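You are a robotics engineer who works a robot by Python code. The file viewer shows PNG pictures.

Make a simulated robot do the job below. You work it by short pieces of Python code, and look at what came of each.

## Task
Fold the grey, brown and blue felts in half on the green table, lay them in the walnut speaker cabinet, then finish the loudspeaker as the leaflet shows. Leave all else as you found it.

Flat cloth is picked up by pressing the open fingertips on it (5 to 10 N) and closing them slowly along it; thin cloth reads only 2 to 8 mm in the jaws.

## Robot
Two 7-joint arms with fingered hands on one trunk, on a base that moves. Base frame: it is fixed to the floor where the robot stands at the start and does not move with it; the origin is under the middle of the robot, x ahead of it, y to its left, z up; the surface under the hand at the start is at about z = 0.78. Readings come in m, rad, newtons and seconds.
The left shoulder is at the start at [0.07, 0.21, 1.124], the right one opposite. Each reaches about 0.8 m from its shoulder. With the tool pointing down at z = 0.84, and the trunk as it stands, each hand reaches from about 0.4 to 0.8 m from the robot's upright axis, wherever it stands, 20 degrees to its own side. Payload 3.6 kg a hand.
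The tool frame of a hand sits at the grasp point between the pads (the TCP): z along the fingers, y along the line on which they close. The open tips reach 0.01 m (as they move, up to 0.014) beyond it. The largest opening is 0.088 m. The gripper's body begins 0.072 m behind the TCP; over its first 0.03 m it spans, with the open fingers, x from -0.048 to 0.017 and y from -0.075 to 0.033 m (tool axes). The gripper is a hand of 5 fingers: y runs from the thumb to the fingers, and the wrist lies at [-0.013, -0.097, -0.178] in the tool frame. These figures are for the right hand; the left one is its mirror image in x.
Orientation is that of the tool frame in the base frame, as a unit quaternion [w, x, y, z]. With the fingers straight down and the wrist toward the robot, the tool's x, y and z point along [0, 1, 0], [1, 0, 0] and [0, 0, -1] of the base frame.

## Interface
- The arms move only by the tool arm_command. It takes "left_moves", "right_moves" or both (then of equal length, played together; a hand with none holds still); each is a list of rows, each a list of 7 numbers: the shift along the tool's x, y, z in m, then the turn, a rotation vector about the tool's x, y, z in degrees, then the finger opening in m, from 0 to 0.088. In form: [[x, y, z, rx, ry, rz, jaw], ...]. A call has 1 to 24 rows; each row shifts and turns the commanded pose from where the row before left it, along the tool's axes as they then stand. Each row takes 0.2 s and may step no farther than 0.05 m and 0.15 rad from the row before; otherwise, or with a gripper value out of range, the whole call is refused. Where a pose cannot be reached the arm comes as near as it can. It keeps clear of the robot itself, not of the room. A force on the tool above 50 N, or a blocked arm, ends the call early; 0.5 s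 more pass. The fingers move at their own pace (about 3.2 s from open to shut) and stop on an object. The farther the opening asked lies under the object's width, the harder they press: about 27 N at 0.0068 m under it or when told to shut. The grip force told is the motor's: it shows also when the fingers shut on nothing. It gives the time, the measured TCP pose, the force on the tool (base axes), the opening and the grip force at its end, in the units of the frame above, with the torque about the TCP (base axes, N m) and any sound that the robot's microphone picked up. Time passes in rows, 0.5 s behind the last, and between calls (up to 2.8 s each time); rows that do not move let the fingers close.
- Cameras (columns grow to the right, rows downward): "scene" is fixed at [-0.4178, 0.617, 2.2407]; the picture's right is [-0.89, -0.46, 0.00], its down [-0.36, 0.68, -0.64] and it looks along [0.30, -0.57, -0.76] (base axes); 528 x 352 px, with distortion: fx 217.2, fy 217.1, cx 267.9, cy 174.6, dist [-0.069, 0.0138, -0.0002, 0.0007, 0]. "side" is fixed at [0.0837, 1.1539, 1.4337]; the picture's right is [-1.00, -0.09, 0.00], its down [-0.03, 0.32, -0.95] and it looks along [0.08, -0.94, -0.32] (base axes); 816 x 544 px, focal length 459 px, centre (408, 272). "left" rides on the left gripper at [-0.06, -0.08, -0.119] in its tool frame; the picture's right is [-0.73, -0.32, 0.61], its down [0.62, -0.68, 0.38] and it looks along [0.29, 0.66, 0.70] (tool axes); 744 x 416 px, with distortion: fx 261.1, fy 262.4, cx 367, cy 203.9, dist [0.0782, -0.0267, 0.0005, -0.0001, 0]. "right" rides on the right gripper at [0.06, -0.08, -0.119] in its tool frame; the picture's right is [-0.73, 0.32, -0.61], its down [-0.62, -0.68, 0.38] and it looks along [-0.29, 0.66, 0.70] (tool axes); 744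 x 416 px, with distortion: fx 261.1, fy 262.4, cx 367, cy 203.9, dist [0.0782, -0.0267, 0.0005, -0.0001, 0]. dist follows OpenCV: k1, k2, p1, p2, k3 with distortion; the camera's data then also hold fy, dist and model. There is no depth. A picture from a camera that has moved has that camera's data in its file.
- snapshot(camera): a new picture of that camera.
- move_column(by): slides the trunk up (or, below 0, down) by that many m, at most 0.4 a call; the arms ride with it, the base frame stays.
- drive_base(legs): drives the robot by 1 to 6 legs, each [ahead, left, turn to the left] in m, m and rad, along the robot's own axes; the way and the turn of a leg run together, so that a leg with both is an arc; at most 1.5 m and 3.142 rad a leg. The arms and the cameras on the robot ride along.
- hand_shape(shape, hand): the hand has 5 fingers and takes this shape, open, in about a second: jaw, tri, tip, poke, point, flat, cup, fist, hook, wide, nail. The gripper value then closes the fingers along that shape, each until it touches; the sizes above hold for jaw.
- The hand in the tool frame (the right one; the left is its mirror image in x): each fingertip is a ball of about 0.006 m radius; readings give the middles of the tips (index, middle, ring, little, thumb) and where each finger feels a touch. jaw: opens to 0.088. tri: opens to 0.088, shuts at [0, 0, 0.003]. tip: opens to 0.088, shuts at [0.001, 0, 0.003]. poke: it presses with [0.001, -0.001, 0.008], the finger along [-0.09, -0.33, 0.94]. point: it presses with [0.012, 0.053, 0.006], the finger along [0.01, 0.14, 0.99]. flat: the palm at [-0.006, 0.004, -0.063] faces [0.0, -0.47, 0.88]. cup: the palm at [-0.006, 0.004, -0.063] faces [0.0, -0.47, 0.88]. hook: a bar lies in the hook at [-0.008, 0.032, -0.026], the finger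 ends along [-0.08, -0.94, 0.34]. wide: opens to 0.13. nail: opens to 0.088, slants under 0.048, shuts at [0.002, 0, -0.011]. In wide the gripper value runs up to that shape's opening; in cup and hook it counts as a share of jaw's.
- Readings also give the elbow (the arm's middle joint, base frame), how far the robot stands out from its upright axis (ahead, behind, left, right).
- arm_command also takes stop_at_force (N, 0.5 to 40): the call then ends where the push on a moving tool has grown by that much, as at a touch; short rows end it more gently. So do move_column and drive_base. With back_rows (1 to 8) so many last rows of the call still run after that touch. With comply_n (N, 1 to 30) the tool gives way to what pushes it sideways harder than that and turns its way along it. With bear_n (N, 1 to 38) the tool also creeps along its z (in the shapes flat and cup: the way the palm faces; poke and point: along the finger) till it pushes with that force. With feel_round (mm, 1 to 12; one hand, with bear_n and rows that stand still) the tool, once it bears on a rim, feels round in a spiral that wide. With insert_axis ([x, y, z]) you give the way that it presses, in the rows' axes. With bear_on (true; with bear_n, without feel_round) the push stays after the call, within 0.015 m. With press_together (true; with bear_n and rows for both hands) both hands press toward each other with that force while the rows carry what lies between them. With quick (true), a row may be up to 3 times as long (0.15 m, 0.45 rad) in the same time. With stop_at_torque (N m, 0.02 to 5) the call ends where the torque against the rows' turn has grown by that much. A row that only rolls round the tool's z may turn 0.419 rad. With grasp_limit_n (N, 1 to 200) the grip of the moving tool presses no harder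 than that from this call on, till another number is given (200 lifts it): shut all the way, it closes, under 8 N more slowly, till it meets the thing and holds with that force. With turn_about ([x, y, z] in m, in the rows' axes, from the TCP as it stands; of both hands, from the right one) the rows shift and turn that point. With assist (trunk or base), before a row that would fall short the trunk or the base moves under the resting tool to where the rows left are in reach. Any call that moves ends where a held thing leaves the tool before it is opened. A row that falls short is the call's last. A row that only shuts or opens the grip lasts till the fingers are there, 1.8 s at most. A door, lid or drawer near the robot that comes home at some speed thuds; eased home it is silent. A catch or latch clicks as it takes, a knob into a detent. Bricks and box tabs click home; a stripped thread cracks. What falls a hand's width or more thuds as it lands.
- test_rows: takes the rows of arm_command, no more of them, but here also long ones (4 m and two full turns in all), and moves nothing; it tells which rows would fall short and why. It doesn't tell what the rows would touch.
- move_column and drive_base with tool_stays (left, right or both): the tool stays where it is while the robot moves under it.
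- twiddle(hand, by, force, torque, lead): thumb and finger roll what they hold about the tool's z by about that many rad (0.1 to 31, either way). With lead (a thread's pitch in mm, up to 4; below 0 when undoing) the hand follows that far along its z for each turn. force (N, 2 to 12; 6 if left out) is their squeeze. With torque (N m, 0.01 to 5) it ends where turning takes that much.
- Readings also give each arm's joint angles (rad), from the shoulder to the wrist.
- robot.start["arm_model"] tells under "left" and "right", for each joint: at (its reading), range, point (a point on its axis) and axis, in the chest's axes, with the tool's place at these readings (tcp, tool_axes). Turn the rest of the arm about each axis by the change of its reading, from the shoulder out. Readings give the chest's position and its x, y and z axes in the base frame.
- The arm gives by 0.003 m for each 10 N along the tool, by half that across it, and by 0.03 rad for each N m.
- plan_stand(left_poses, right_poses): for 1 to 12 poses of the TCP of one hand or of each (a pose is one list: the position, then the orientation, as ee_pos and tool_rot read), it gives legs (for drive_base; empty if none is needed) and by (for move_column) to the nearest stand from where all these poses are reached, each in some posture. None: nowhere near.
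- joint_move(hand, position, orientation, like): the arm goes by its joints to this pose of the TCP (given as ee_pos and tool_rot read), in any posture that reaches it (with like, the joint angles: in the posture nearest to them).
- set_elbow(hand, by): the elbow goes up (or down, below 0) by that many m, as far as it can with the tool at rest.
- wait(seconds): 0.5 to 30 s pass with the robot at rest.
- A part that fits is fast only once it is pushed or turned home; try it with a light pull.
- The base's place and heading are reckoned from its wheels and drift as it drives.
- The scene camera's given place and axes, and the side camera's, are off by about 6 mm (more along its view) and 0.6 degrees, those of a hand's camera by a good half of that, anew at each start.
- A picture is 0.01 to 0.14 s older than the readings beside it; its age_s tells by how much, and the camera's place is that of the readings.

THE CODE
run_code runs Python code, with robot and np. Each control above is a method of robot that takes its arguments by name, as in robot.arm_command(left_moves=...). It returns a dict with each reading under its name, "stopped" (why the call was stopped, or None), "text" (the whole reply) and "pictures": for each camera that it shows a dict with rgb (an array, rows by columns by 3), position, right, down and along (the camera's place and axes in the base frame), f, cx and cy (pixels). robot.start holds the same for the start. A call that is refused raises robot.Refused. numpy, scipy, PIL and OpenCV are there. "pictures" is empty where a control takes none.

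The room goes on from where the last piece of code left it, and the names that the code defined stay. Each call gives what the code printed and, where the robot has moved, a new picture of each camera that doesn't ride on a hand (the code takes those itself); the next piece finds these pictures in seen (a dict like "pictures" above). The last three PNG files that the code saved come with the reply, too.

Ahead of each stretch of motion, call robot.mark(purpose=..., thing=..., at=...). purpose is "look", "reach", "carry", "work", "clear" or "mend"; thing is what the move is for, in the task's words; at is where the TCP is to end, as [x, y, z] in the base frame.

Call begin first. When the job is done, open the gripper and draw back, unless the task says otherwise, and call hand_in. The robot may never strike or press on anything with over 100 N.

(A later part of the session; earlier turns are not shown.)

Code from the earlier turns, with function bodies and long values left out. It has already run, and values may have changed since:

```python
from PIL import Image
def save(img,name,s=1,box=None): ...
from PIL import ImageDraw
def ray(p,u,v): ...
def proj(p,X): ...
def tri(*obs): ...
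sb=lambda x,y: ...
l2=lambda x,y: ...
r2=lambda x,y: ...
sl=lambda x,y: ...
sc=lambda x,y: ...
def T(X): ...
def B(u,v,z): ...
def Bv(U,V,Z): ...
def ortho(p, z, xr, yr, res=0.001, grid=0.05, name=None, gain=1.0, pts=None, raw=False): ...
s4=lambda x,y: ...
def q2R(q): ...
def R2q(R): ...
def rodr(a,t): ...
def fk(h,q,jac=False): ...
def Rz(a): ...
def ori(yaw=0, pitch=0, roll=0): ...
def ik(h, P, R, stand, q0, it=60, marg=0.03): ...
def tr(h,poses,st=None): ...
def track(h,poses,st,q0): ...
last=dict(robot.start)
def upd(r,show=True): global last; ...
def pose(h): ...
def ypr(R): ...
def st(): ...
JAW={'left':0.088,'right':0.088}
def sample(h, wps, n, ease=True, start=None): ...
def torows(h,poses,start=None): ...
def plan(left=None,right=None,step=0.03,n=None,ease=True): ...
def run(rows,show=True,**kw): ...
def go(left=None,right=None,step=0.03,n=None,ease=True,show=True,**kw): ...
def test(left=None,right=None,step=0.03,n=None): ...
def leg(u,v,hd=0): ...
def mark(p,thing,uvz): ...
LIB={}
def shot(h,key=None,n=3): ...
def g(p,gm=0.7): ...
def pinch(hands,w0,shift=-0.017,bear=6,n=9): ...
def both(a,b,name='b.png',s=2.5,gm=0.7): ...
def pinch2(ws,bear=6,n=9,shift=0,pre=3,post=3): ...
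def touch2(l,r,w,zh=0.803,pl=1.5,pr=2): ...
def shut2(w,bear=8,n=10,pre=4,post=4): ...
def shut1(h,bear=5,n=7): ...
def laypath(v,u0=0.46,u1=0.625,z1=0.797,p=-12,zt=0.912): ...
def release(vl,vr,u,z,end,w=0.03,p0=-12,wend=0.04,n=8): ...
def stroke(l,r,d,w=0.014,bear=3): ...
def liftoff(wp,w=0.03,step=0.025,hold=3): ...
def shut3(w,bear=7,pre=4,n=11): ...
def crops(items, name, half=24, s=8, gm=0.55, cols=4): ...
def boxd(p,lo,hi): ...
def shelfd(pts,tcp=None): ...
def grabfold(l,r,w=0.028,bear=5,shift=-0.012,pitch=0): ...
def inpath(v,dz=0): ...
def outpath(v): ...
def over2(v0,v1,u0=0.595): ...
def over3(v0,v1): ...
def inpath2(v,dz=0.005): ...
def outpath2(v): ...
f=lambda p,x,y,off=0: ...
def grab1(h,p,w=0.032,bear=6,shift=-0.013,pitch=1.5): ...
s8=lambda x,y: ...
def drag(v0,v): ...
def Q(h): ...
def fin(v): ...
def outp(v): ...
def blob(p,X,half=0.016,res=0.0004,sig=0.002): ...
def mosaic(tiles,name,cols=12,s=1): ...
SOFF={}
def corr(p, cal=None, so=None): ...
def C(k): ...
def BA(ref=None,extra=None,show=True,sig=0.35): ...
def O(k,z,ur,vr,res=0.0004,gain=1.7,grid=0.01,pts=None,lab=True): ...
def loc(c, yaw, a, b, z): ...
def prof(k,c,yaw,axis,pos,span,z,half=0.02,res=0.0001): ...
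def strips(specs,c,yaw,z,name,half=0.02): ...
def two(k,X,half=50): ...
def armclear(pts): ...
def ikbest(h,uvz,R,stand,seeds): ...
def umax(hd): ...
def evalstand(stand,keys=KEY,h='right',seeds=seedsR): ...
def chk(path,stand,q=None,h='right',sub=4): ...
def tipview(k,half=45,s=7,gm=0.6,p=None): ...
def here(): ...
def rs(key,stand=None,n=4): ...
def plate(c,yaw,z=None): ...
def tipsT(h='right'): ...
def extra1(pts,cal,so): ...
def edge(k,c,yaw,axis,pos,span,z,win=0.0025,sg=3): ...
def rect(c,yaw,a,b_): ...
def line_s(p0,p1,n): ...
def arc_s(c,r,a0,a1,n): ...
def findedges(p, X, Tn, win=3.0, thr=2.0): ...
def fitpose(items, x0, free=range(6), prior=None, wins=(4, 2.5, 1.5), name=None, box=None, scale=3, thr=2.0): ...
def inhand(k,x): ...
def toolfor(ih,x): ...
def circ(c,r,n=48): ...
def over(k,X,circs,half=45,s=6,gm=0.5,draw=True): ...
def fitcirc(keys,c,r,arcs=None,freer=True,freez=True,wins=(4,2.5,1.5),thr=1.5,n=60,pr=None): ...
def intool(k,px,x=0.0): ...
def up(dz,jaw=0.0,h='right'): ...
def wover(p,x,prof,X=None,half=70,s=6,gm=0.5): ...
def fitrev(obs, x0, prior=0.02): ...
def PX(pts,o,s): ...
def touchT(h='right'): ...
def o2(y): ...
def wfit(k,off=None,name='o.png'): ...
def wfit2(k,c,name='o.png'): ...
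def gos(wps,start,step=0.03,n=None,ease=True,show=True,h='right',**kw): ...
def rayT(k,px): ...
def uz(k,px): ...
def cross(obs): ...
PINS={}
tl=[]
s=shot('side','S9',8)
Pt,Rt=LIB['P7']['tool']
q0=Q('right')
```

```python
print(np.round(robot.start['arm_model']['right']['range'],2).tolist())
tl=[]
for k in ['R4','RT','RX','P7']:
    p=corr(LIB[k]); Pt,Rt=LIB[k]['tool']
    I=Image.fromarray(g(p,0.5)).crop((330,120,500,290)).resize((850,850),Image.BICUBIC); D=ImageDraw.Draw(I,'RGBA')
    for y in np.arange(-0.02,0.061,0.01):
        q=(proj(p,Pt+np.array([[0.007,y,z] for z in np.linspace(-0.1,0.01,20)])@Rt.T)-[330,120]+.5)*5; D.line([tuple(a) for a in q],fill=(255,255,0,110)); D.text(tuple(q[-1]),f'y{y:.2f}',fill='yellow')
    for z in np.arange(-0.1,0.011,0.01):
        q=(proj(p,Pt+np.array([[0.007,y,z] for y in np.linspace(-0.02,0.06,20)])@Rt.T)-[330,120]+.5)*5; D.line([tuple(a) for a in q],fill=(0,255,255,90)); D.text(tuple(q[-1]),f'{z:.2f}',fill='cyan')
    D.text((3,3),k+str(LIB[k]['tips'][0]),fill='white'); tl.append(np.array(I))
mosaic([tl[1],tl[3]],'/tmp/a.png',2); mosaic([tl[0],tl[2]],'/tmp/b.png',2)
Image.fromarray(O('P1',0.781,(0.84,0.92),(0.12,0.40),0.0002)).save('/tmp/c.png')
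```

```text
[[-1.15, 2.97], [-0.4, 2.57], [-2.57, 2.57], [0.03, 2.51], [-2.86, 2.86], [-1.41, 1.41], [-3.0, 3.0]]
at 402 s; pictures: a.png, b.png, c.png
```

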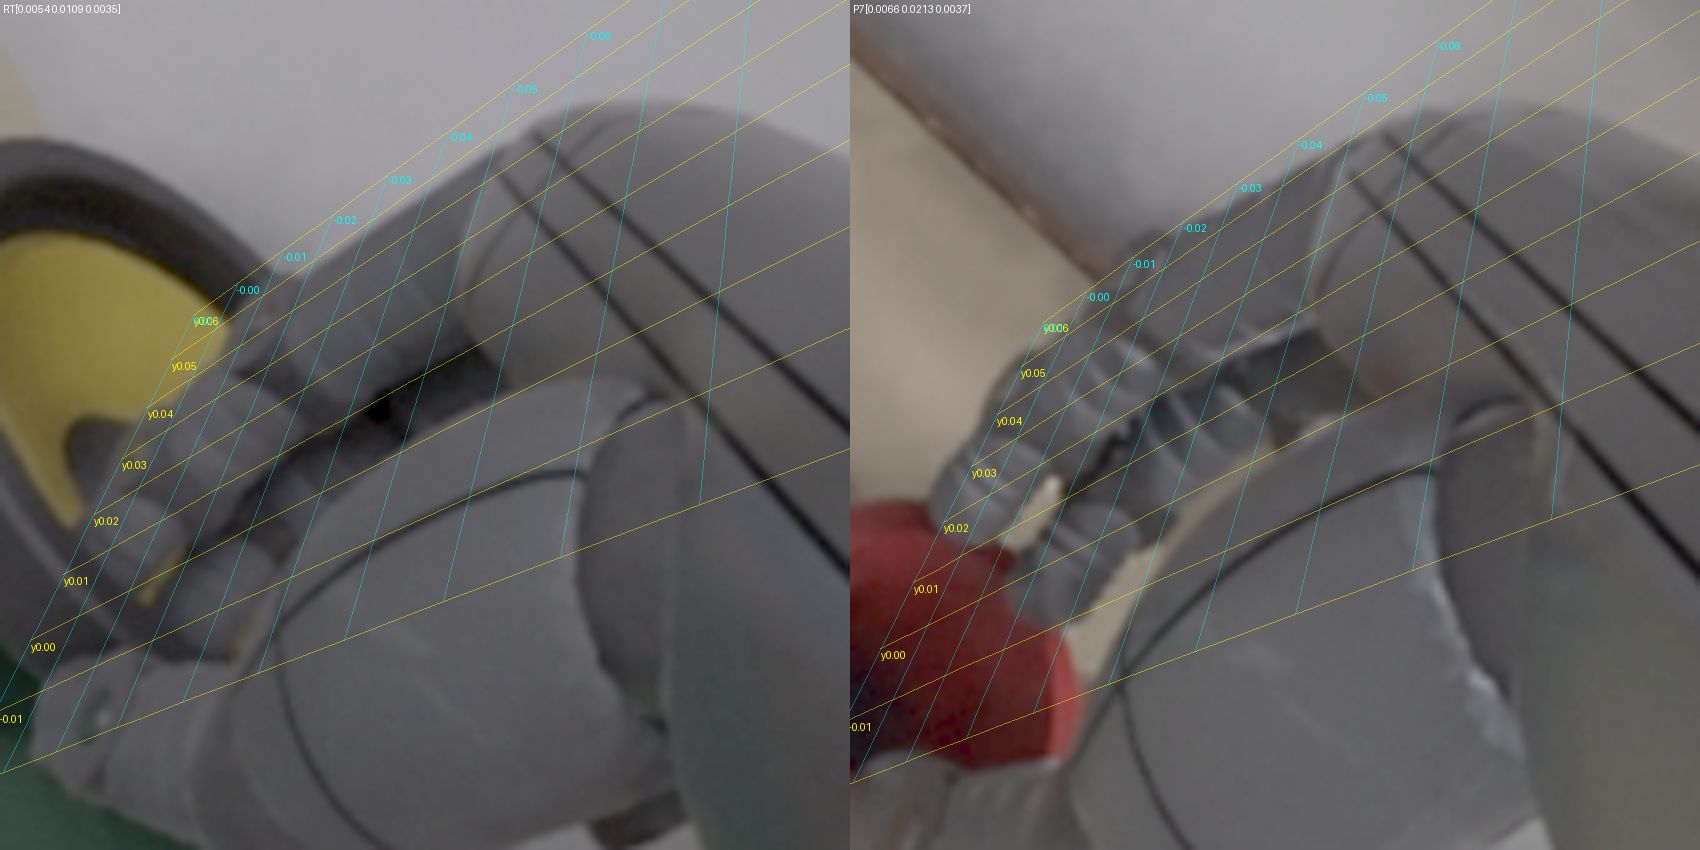

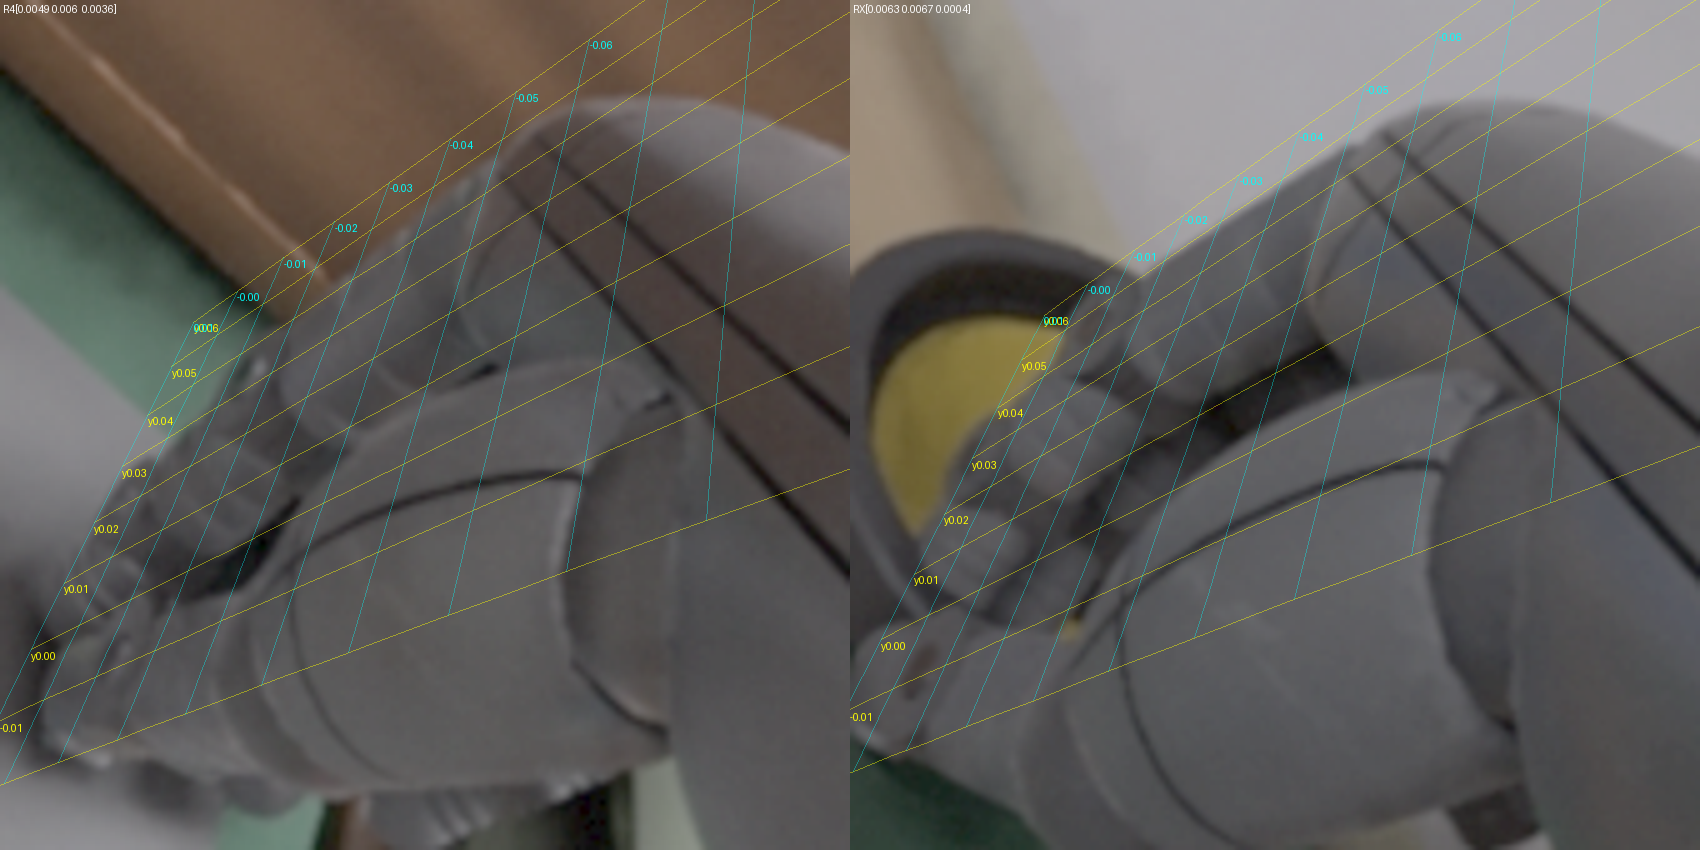

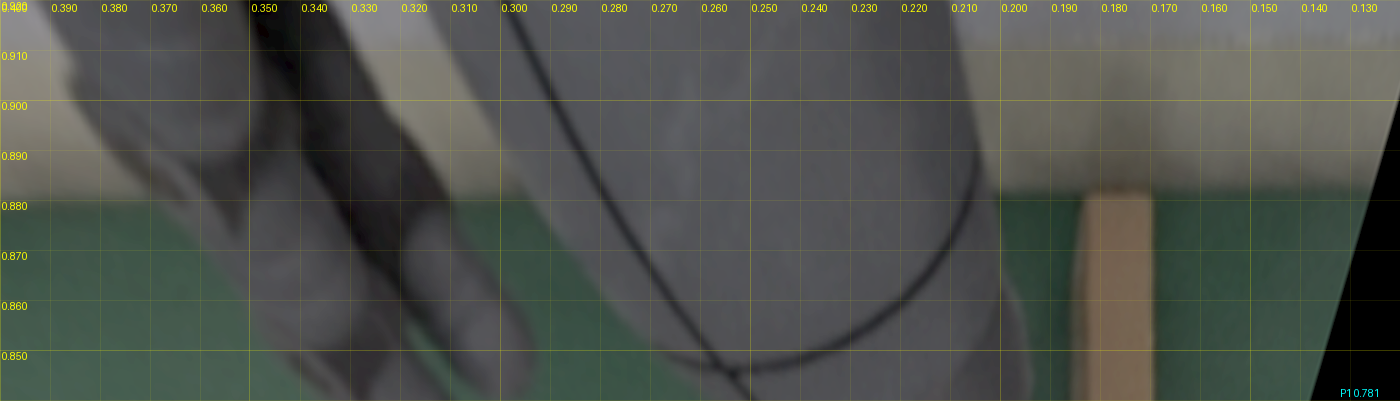

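```python
PIN=[(0.7371,0.3807),(0.6950,0.3803),(0.7371,0.3464),(0.6951,0.3464),(0.7373,0.3122),(0.6953,0.3121)]
def pintcp(i,yaw,z,off=0.0019): return (PIN[i][0]-off*np.cos(np.radians(yaw)),PIN[i][1]-off*np.sin(np.radians(yaw)),z)
path=[((0.7778,-0.353,0.91),ori(0,0,0)),((0.768,-0.33,0.932),ori(3,1,0)),((0.72,-0.19,0.936),ori(18,4)),((0.675,-0.06,0.925),ori(32,6)),((0.665,0.06,0.893),ori(44,8)),((0.685,0.20,0.858),ori(54,10)),((0.722,0.34,0.838),ori(60,10)),(pintcp(0,60,0.827),ori(60,10)),(pintcp(0,60,0.8043),ori(60,10))]
q=chk(path,here())
Image.fromarray(O('W9',0.781,(0.84,0.92),(-0.12,0.2),0.0002)).save('/tmp/c.png')
```

```text
[ 0.778 -0.353  0.91 ] err 0.2 q [ 1.48  2.18 -1.44  1.14  1.71 -1.01 -0.19] elb [ 0.4  -0.29  1.07] cab 0.155
[ 0.768 -0.33   0.932] err 0.1 q [ 1.45  2.23 -1.38  1.27  1.71 -1.03 -0.16] elb [ 0.38 -0.29  1.07] cab 0.176
[ 0.72  -0.19   0.936] err 0.0 q [ 1.47  2.38 -1.38  1.84  1.65 -0.96  0.03] elb [ 0.34 -0.3   1.07] shelf 0.145
[ 0.675 -0.06   0.925] err 0.0 q [ 1.47  2.35 -1.38  2.2   1.55 -0.88  0.22] elb [ 0.35 -0.3   1.07] shelf 0.08
[0.665 0.06  0.893] err 0.0 q [ 1.44  2.08 -1.46  2.3   1.3  -0.79  0.46] elb [ 0.43 -0.28  1.07] shelf 0.099
[0.685 0.2   0.858] err 0.0 q [ 1.41  1.62 -1.53  2.12  1.05 -0.75  0.65] elb [ 0.54 -0.19  1.05] shelf 0.099
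[0.722 0.34  0.838] err 0.1 q [ 1.42  1.14 -1.54  1.67  1.1  -0.73  0.55] elb [ 0.59 -0.06  1.03] shelf 0.097
[0.736 0.379 0.827] err 0.0 q [ 1.41  1.   -1.54  1.5   1.13 -0.7   0.51] elb [ 0.6  -0.01  1.02] shelf 0.102
[0.736 0.379 0.804] err 0.1 q [ 1.37  0.99 -1.55  1.48  1.09 -0.66  0.53] elb [ 0.6  -0.01  1.01] shelf 0.115
at 402 s; pictures: c.png
```

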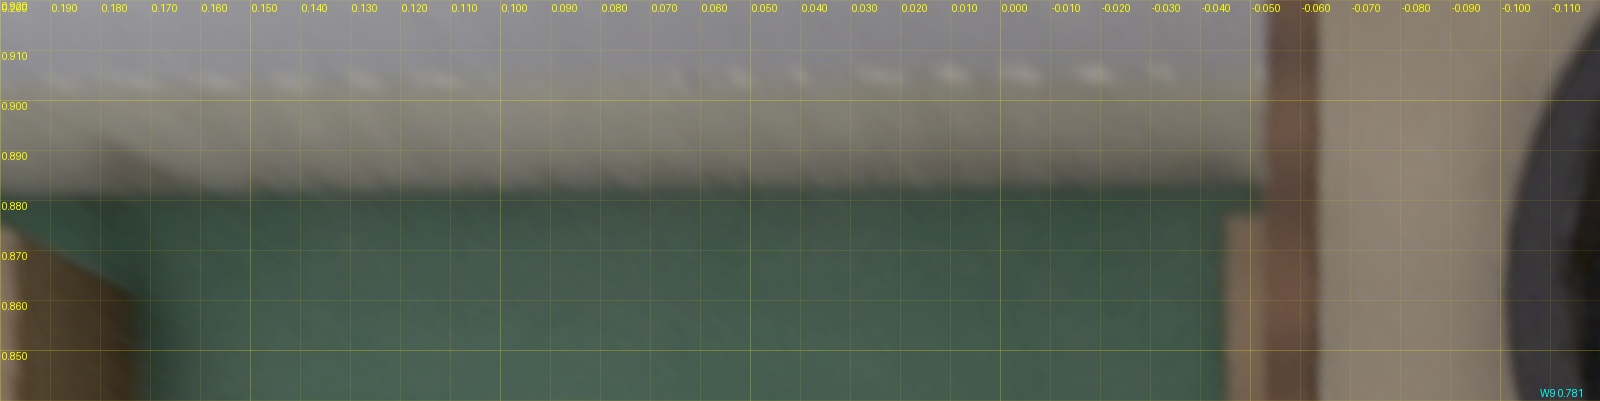

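```python
mark('reach','first black pin',pintcp(0,60,0.8043))
wps=[((0.7775,-0.3525,0.916),ori(0,0,0),0.028)]+[(X,R,0.028) for X,R in path[1:7]]+[(pintcp(0,60,0.827),ori(60,10),0.028)]
r=gos(wps,((0.7778,-0.353,0.8986),ori(0,0,0)),n=24)
p=rs('N1'); 
x=fitcirc(['N1'],(*PIN[0],0.806),0.0066,arcs=[(-30,150)],freez=False,freer=False,wins=(3,1.5,1.2),n=30)
print(tipsT().round(4))
Image.fromarray(over('N1',(*PIN[0],0.81),[((*PIN[0],0.806),0.0066),((*PIN[0],0.7915),0.0066)],half=65,s=7,gm=0.5)).save('/tmp/a.png')
```

```text
t 407.8 stopped None base [0.0877 0.0825 1.0471] 49.79
  left [0.2305 0.48   0.9225] [49.2 -0.   0.1] F [-0.2  0.  -0.1] w 0.0474 gf 0.0 elb [-0.1   0.54  1.18]
  right [0.7375 0.379  0.8276] [59.9 10.  -0.3] F [-0.   0.4  0.6] w 0.0262 gf 0.0 elb [ 0.6  -0.02  1.02]
  | right joints allow a turn about the tool's z of: [1.92, -1.396]
circle [0.7373 0.3802 0.806  0.0066] n 31 med 0.09
[[0.7414 0.4003 0.8275]
 [0.7533 0.3928 0.828 ]
 [0.7488 0.356  0.8725]
 [0.7559 0.3499 0.8779]
 [0.7277 0.3608 0.8216]]
at 408 s; pictures: scene, side, a.png
```

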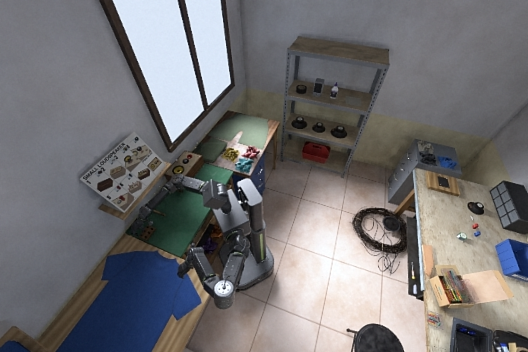

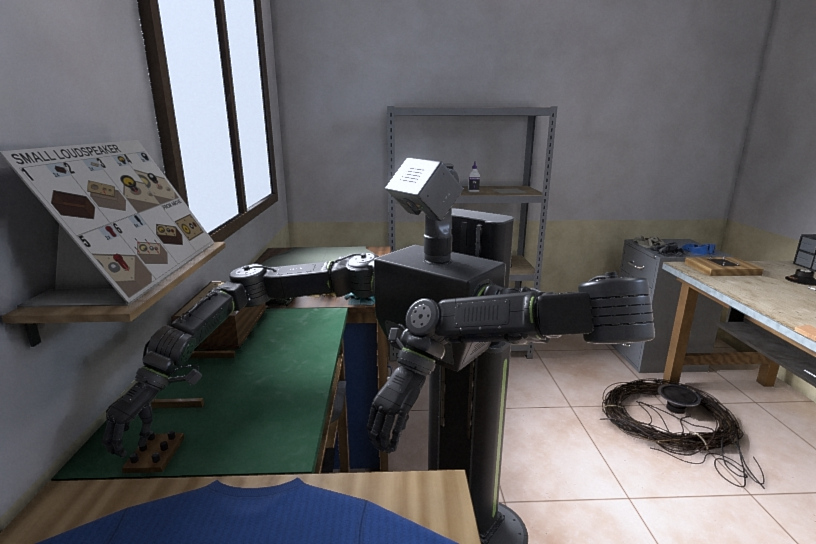

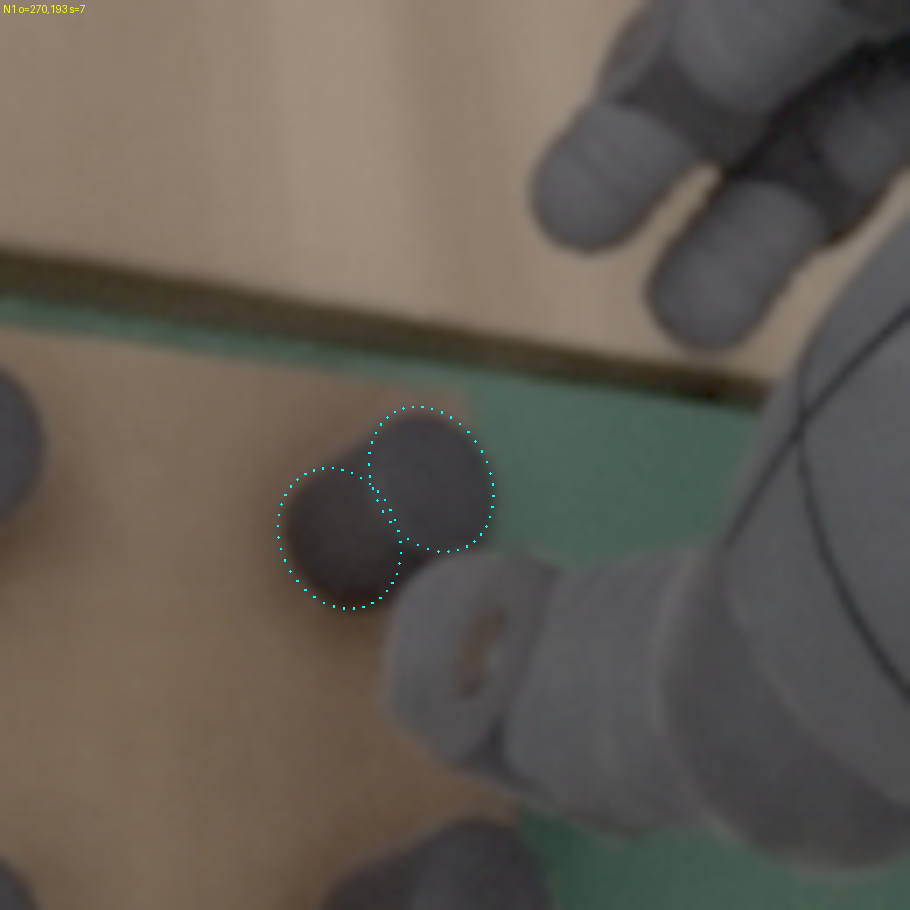

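```python
PIN[0]=(0.7373,0.3803)
r=go(right=[(pintcp(0,60,0.815),ori(60,10),0.023),(pintcp(0,60,0.8045),ori(60,10),0.023)],n=4,show=False,stop_at_force=6)
print(r['stopped'],T(pose('right')[0]),last['right_force'],touchT())
if not r['stopped']:
    r=upd(robot.arm_command(right_moves=[[0,0,0,0,0,0,0.0]]*2,grasp_limit_n=14)); JAW['right']=0.0
print(last['right_fingertips']); print(tipsT().round(4)); print(touchT())
p=rs('N2')
Image.fromarray(over('N2',(*PIN[0],0.805),[((*PIN[0],0.806),0.0066),((*PIN[0],0.792),0.0066)],half=55,s=8,gm=0.5)).save('/tmp/a.png')
s=shot('side',None,6); save(g(s,0.55),'/tmp/b.png',8,(90,390,200,480))
```

```text
None [0.7368 0.3789 0.8063] [-0.1, -0.6, 3.9] [None, None, None, None, [0.7245, 0.364, 0.7931]]
t 410.9 stopped None base [0.0877 0.0825 1.0471] 49.79
  left [0.2306 0.4801 0.9224] [49.2 -0.   0.1] F [-0.1 -0.1 -0.2] w 0.0474 gf 0.0 elb [-0.1   0.54  1.18]
  right [0.7368 0.3789 0.8049] [60.3 10.3  0.1] F [-0.  -0.1  2. ] w 0.0045 gf 14.0 elb [ 0.6  -0.02  1.01]
  | left_mean force: [-0.2, 0.06, -0.08]
  | right_mean force: [-0.4, -0.29, 2.98]
  | right_touch: [[0.006, 0.0069, 0.003], [-0.0041, 0.005, 0.0044], -, -, [0.0003, -0.0049, 0.0024]]
  | right joints allow a turn about the tool's z of: [2.094, -0.175]
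[[0.0086, 0.0089, 0.0038], [-0.0071, 0.0058, 0.0036], [-0.0209, -0.0056, -0.0506], [-0.0309, -0.0061, -0.0572], [0.0008, -0.009, 0.0022]]
[[0.734  0.3914 0.8028]
 [0.7461 0.3809 0.8024]
 [0.7478 0.3559 0.8537]
 [0.7557 0.3495 0.8601]
 [0.7319 0.372  0.8011]]
[[0.7352, 0.3883, 0.8032], [0.7432, 0.3819, 0.8015], None, None, [0.7343, 0.3753, 0.8017]]
at 411 s; pictures: scene, side, a.png, b.png
```

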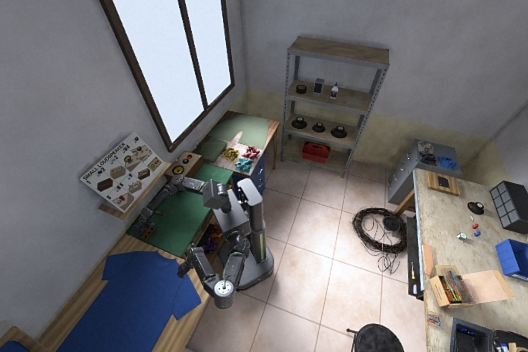

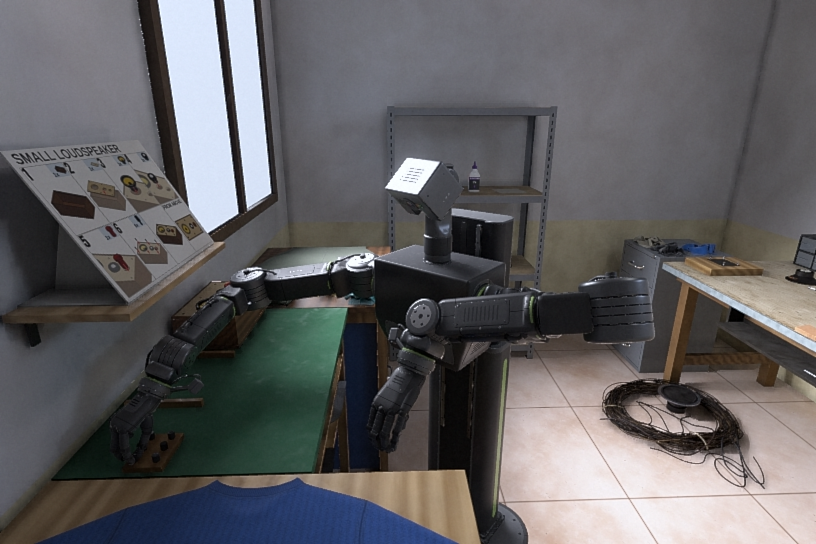

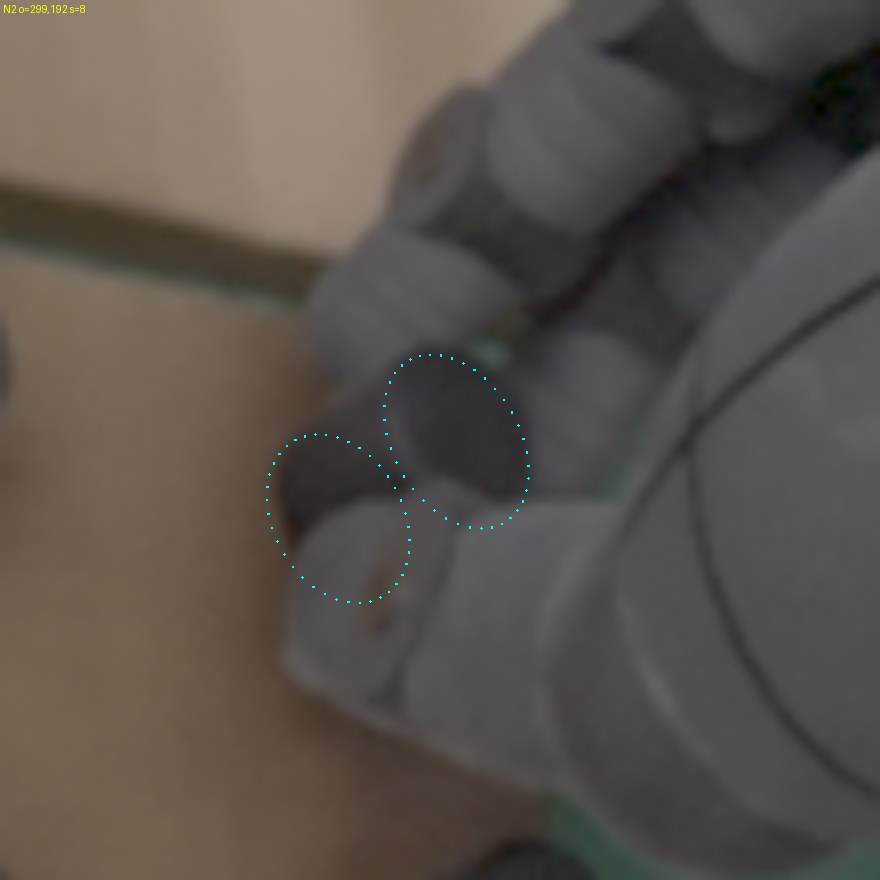

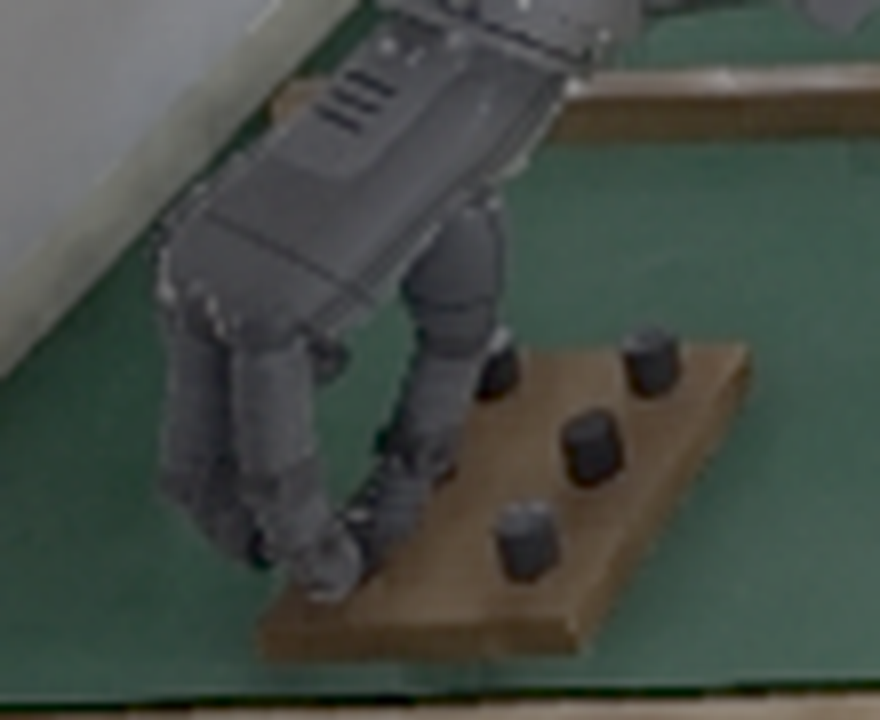

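```python
mark('carry','first black pin',(0.7102,-0.1276,0.901))
Pn,Rn=pose('right')
r=upd(robot.arm_command(right_moves=[up(0.004),up(0.006),up(0.008),up(0.008),up(0.008)]))
print(last['right_fingertips']); print(touchT())
p=rs('N3'); P_,R_=pose('right'); c=T(P_+R_@(Rn.T@(B(*PIN[0],0.806)-Pn)))
a=over('N3',c-[0,0,0.01],[(c,0.0066),(c-[0,0,0.014],0.0066),(c-[0,0,0.024],0.004)],half=55,s=8,gm=0.5)
b=over('N3',c-[0,0,0.01],[],half=55,s=8,gm=0.45)
Image.fromarray(np.hstack([a,b])).save('/tmp/a.png')
s=shot('side','SN3',8); save(g(s,0.55),'/tmp/b.png',10,(90,390,190,480))
```

```text
t 412.4 stopped None base [0.0877 0.0825 1.047 ] 49.79
  left [0.2305 0.4802 0.9224] [49.2 -0.   0.1] F [-0.1 -0.1 -0.2] w 0.0474 gf 0.0 elb [-0.1   0.54  1.18]
  right [0.7369 0.3791 0.8382] [60.3 10.3  0.1] F [-0.5  0.4  1. ] w 0.0046 gf 14.3 elb [ 0.6  -0.02  1.02]
  | right_touch: [[0.0051, 0.0067, 0.0031], [-0.0045, 0.0048, 0.0037], -, -, [-0.0004, -0.0058, 0.0027]]
  | right joints allow a turn about the tool's z of: [1.92, -1.222]
[[0.0084, 0.009, 0.0024], [-0.0071, 0.0058, 0.0036], [-0.0203, -0.0039, -0.0548], [-0.0315, -0.0052, -0.0594], [-0.0009, -0.0087, 0.0014]]
[[0.736, 0.3879, 0.8364], [0.7435, 0.3816, 0.8354], None, None, [0.7347, 0.3744, 0.8345]]
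at 412 s; pictures: scene, side, a.png, b.png
```

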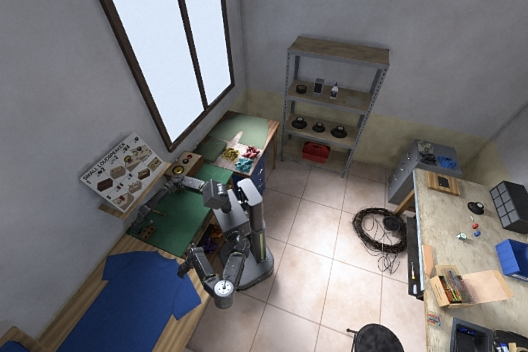

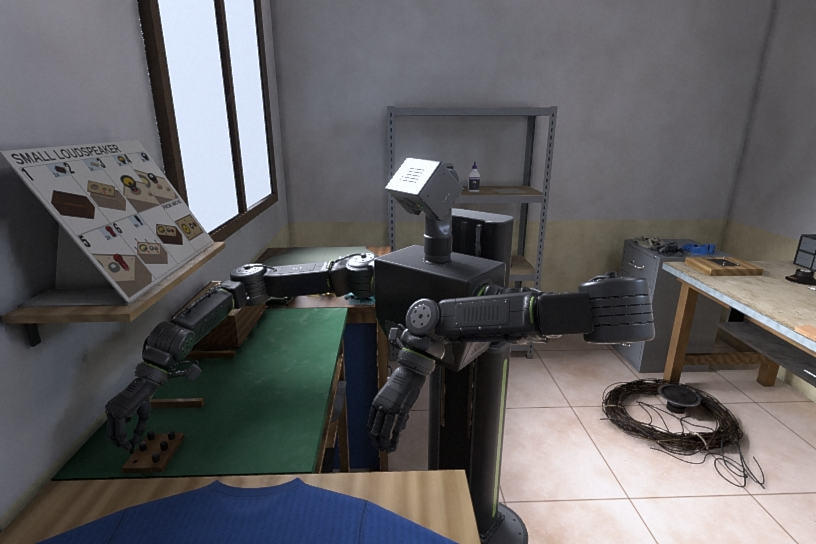

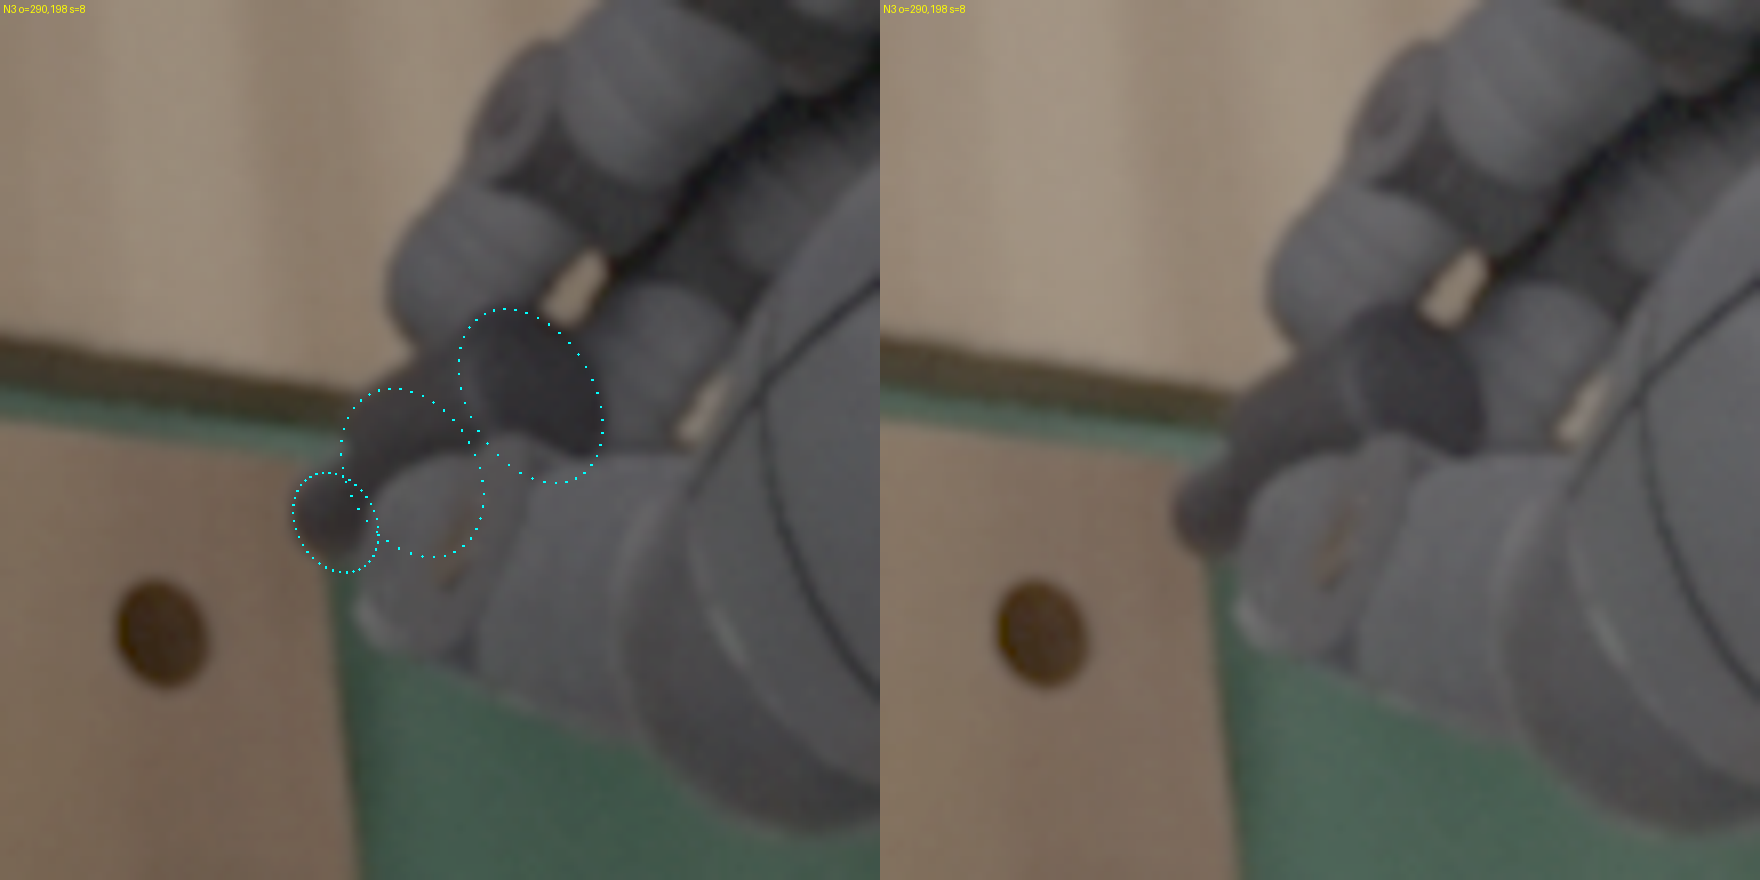

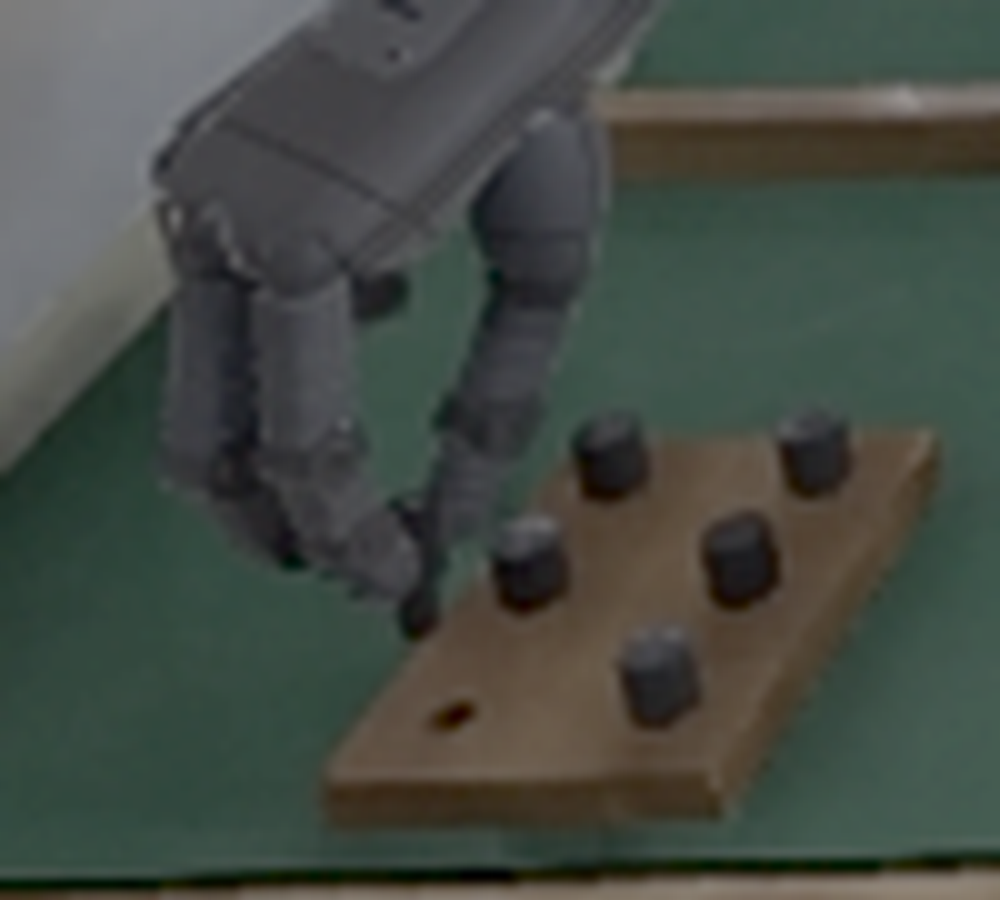

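```python
pin_top=Rn.T@(B(*PIN[0],0.806)-Pn); pin_ax=Rn.T@np.array([0,0,1.]); print(pin_top,pin_ax)
HOLE=[(0.712,-0.127),(0.712,-0.2548),(0.7118,-0.383),(0.8438,-0.127),(0.8439,-0.2548),(0.8437,-0.383)]
def holetcp(j,R,ztip,tip_in): return tuple(T(B(*HOLE[j],ztip)-R@tip_in))
tip_in=pin_top-0.0245*pin_ax
R1=ori(20,10.3); X1=holetcp(0,R1,0.896,tip_in); print(X1)
path=[((0.7369,0.3791,0.8382),ori(60,10.3)),((0.72,0.33,0.848),ori(59,10.3)),((0.685,0.20,0.865),ori(53,10.3)),((0.668,0.06,0.90),ori(42,10.3)),((0.68,-0.05,0.93),ori(29,10.3)),((0.703,-0.112,0.931),ori(22,10.3)),(X1,R1)]
q=chk(path,here())
r=go(right=[(X,R,0.0) for X,R in path[1:]],n=20)
print(touchT())
p=rs('N4'); P_,R_=pose('right'); c=T(P_+R_@pin_top); ax=T(R_@pin_ax); print('tip',c-0.0245*ax,ax)
a=over('N4',c-[0,0,0.02],[(c,0.0066),(c-0.014*ax,0.0066),(c-0.0245*ax,0.0037),((*HOLE[0],0.888),0.0042)],half=50,s=9,gm=0.5)
b=over('N4',c-[0,0,0.02],[],half=50,s=9,gm=0.45)
Image.fromarray(np.hstack([a,b])).save('/tmp/a.png')
s=shot('side','SN4',8); save(g(s,0.55),'/tmp/b.png',10,(190,240,290,340))
```

```text
[ 0.0002  0.0016 -0.0008] [ 0.0011  0.1785 -0.9839]
(np.float64(0.7107112064758668), np.float64(-0.1276848707263097), np.float64(0.9193997615758265))
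[0.737 0.379 0.838] err 0.0 q [ 1.4   1.01 -1.5   1.5   1.13 -0.73  0.49] elb [ 0.6  -0.02  1.02] shelf 0.097
[0.72  0.33  0.848] err 0.0 q [ 1.4   1.18 -1.49  1.72  1.09 -0.76  0.57] elb [ 0.59 -0.07  1.03] shelf 0.092
[0.685 0.2   0.865] err 0.0 q [ 1.39  1.62 -1.49  2.13  1.05 -0.78  0.68] elb [ 0.54 -0.19  1.05] shelf 0.095
[0.668 0.06  0.9  ] err 0.1 q [ 1.42  2.1  -1.44  2.32  1.25 -0.76  0.53] elb [ 0.42 -0.28  1.07] shelf 0.101
[ 0.68 -0.05  0.93] err 0.0 q [ 1.43  2.36 -1.38  2.25  1.44 -0.79  0.36] elb [ 0.34 -0.3   1.08] shelf 0.083
[ 0.703 -0.112  0.931] err 0.0 q [ 1.44  2.41 -1.41  2.11  1.5  -0.79  0.27] elb [ 0.33 -0.31  1.08] shelf 0.098
[ 0.711 -0.128  0.919] err 0.1 q [ 1.45  2.41 -1.45  2.07  1.47 -0.76  0.27] elb [ 0.33 -0.31  1.08] shelf 0.111
t 416.8 stopped None base [0.0877 0.0825 1.0466] 49.79
  left [0.2307 0.4796 0.9225] [49.2 -0.   0.1] F [-0.5 -0.  -0.2] w 0.0474 gf 0.1 elb [-0.1   0.54  1.18]
  right [ 0.7082 -0.1287  0.9207] [19.7 10.  -0. ] F [0.2 0.5 0.8] w 0.0046 gf 13.1 elb [ 0.33 -0.31  1.07]
  | right_touch: [[0.0055, 0.0061, 0.0022], [-0.004, 0.0048, 0.0041], -, -, [0.0, -0.0059, 0.003]]
  | right joints allow a turn about the tool's z of: [3.142, -1.571]
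[[0.7124, -0.1214, 0.9196], [0.7147, -0.1307, 0.9175], None, None, [0.7032, -0.1305, 0.9167]]
tip [ 0.7094 -0.1281  0.8973] [0.004  0.0034 1.    ]
at 417 s; pictures: scene, side, a.png, b.png
```

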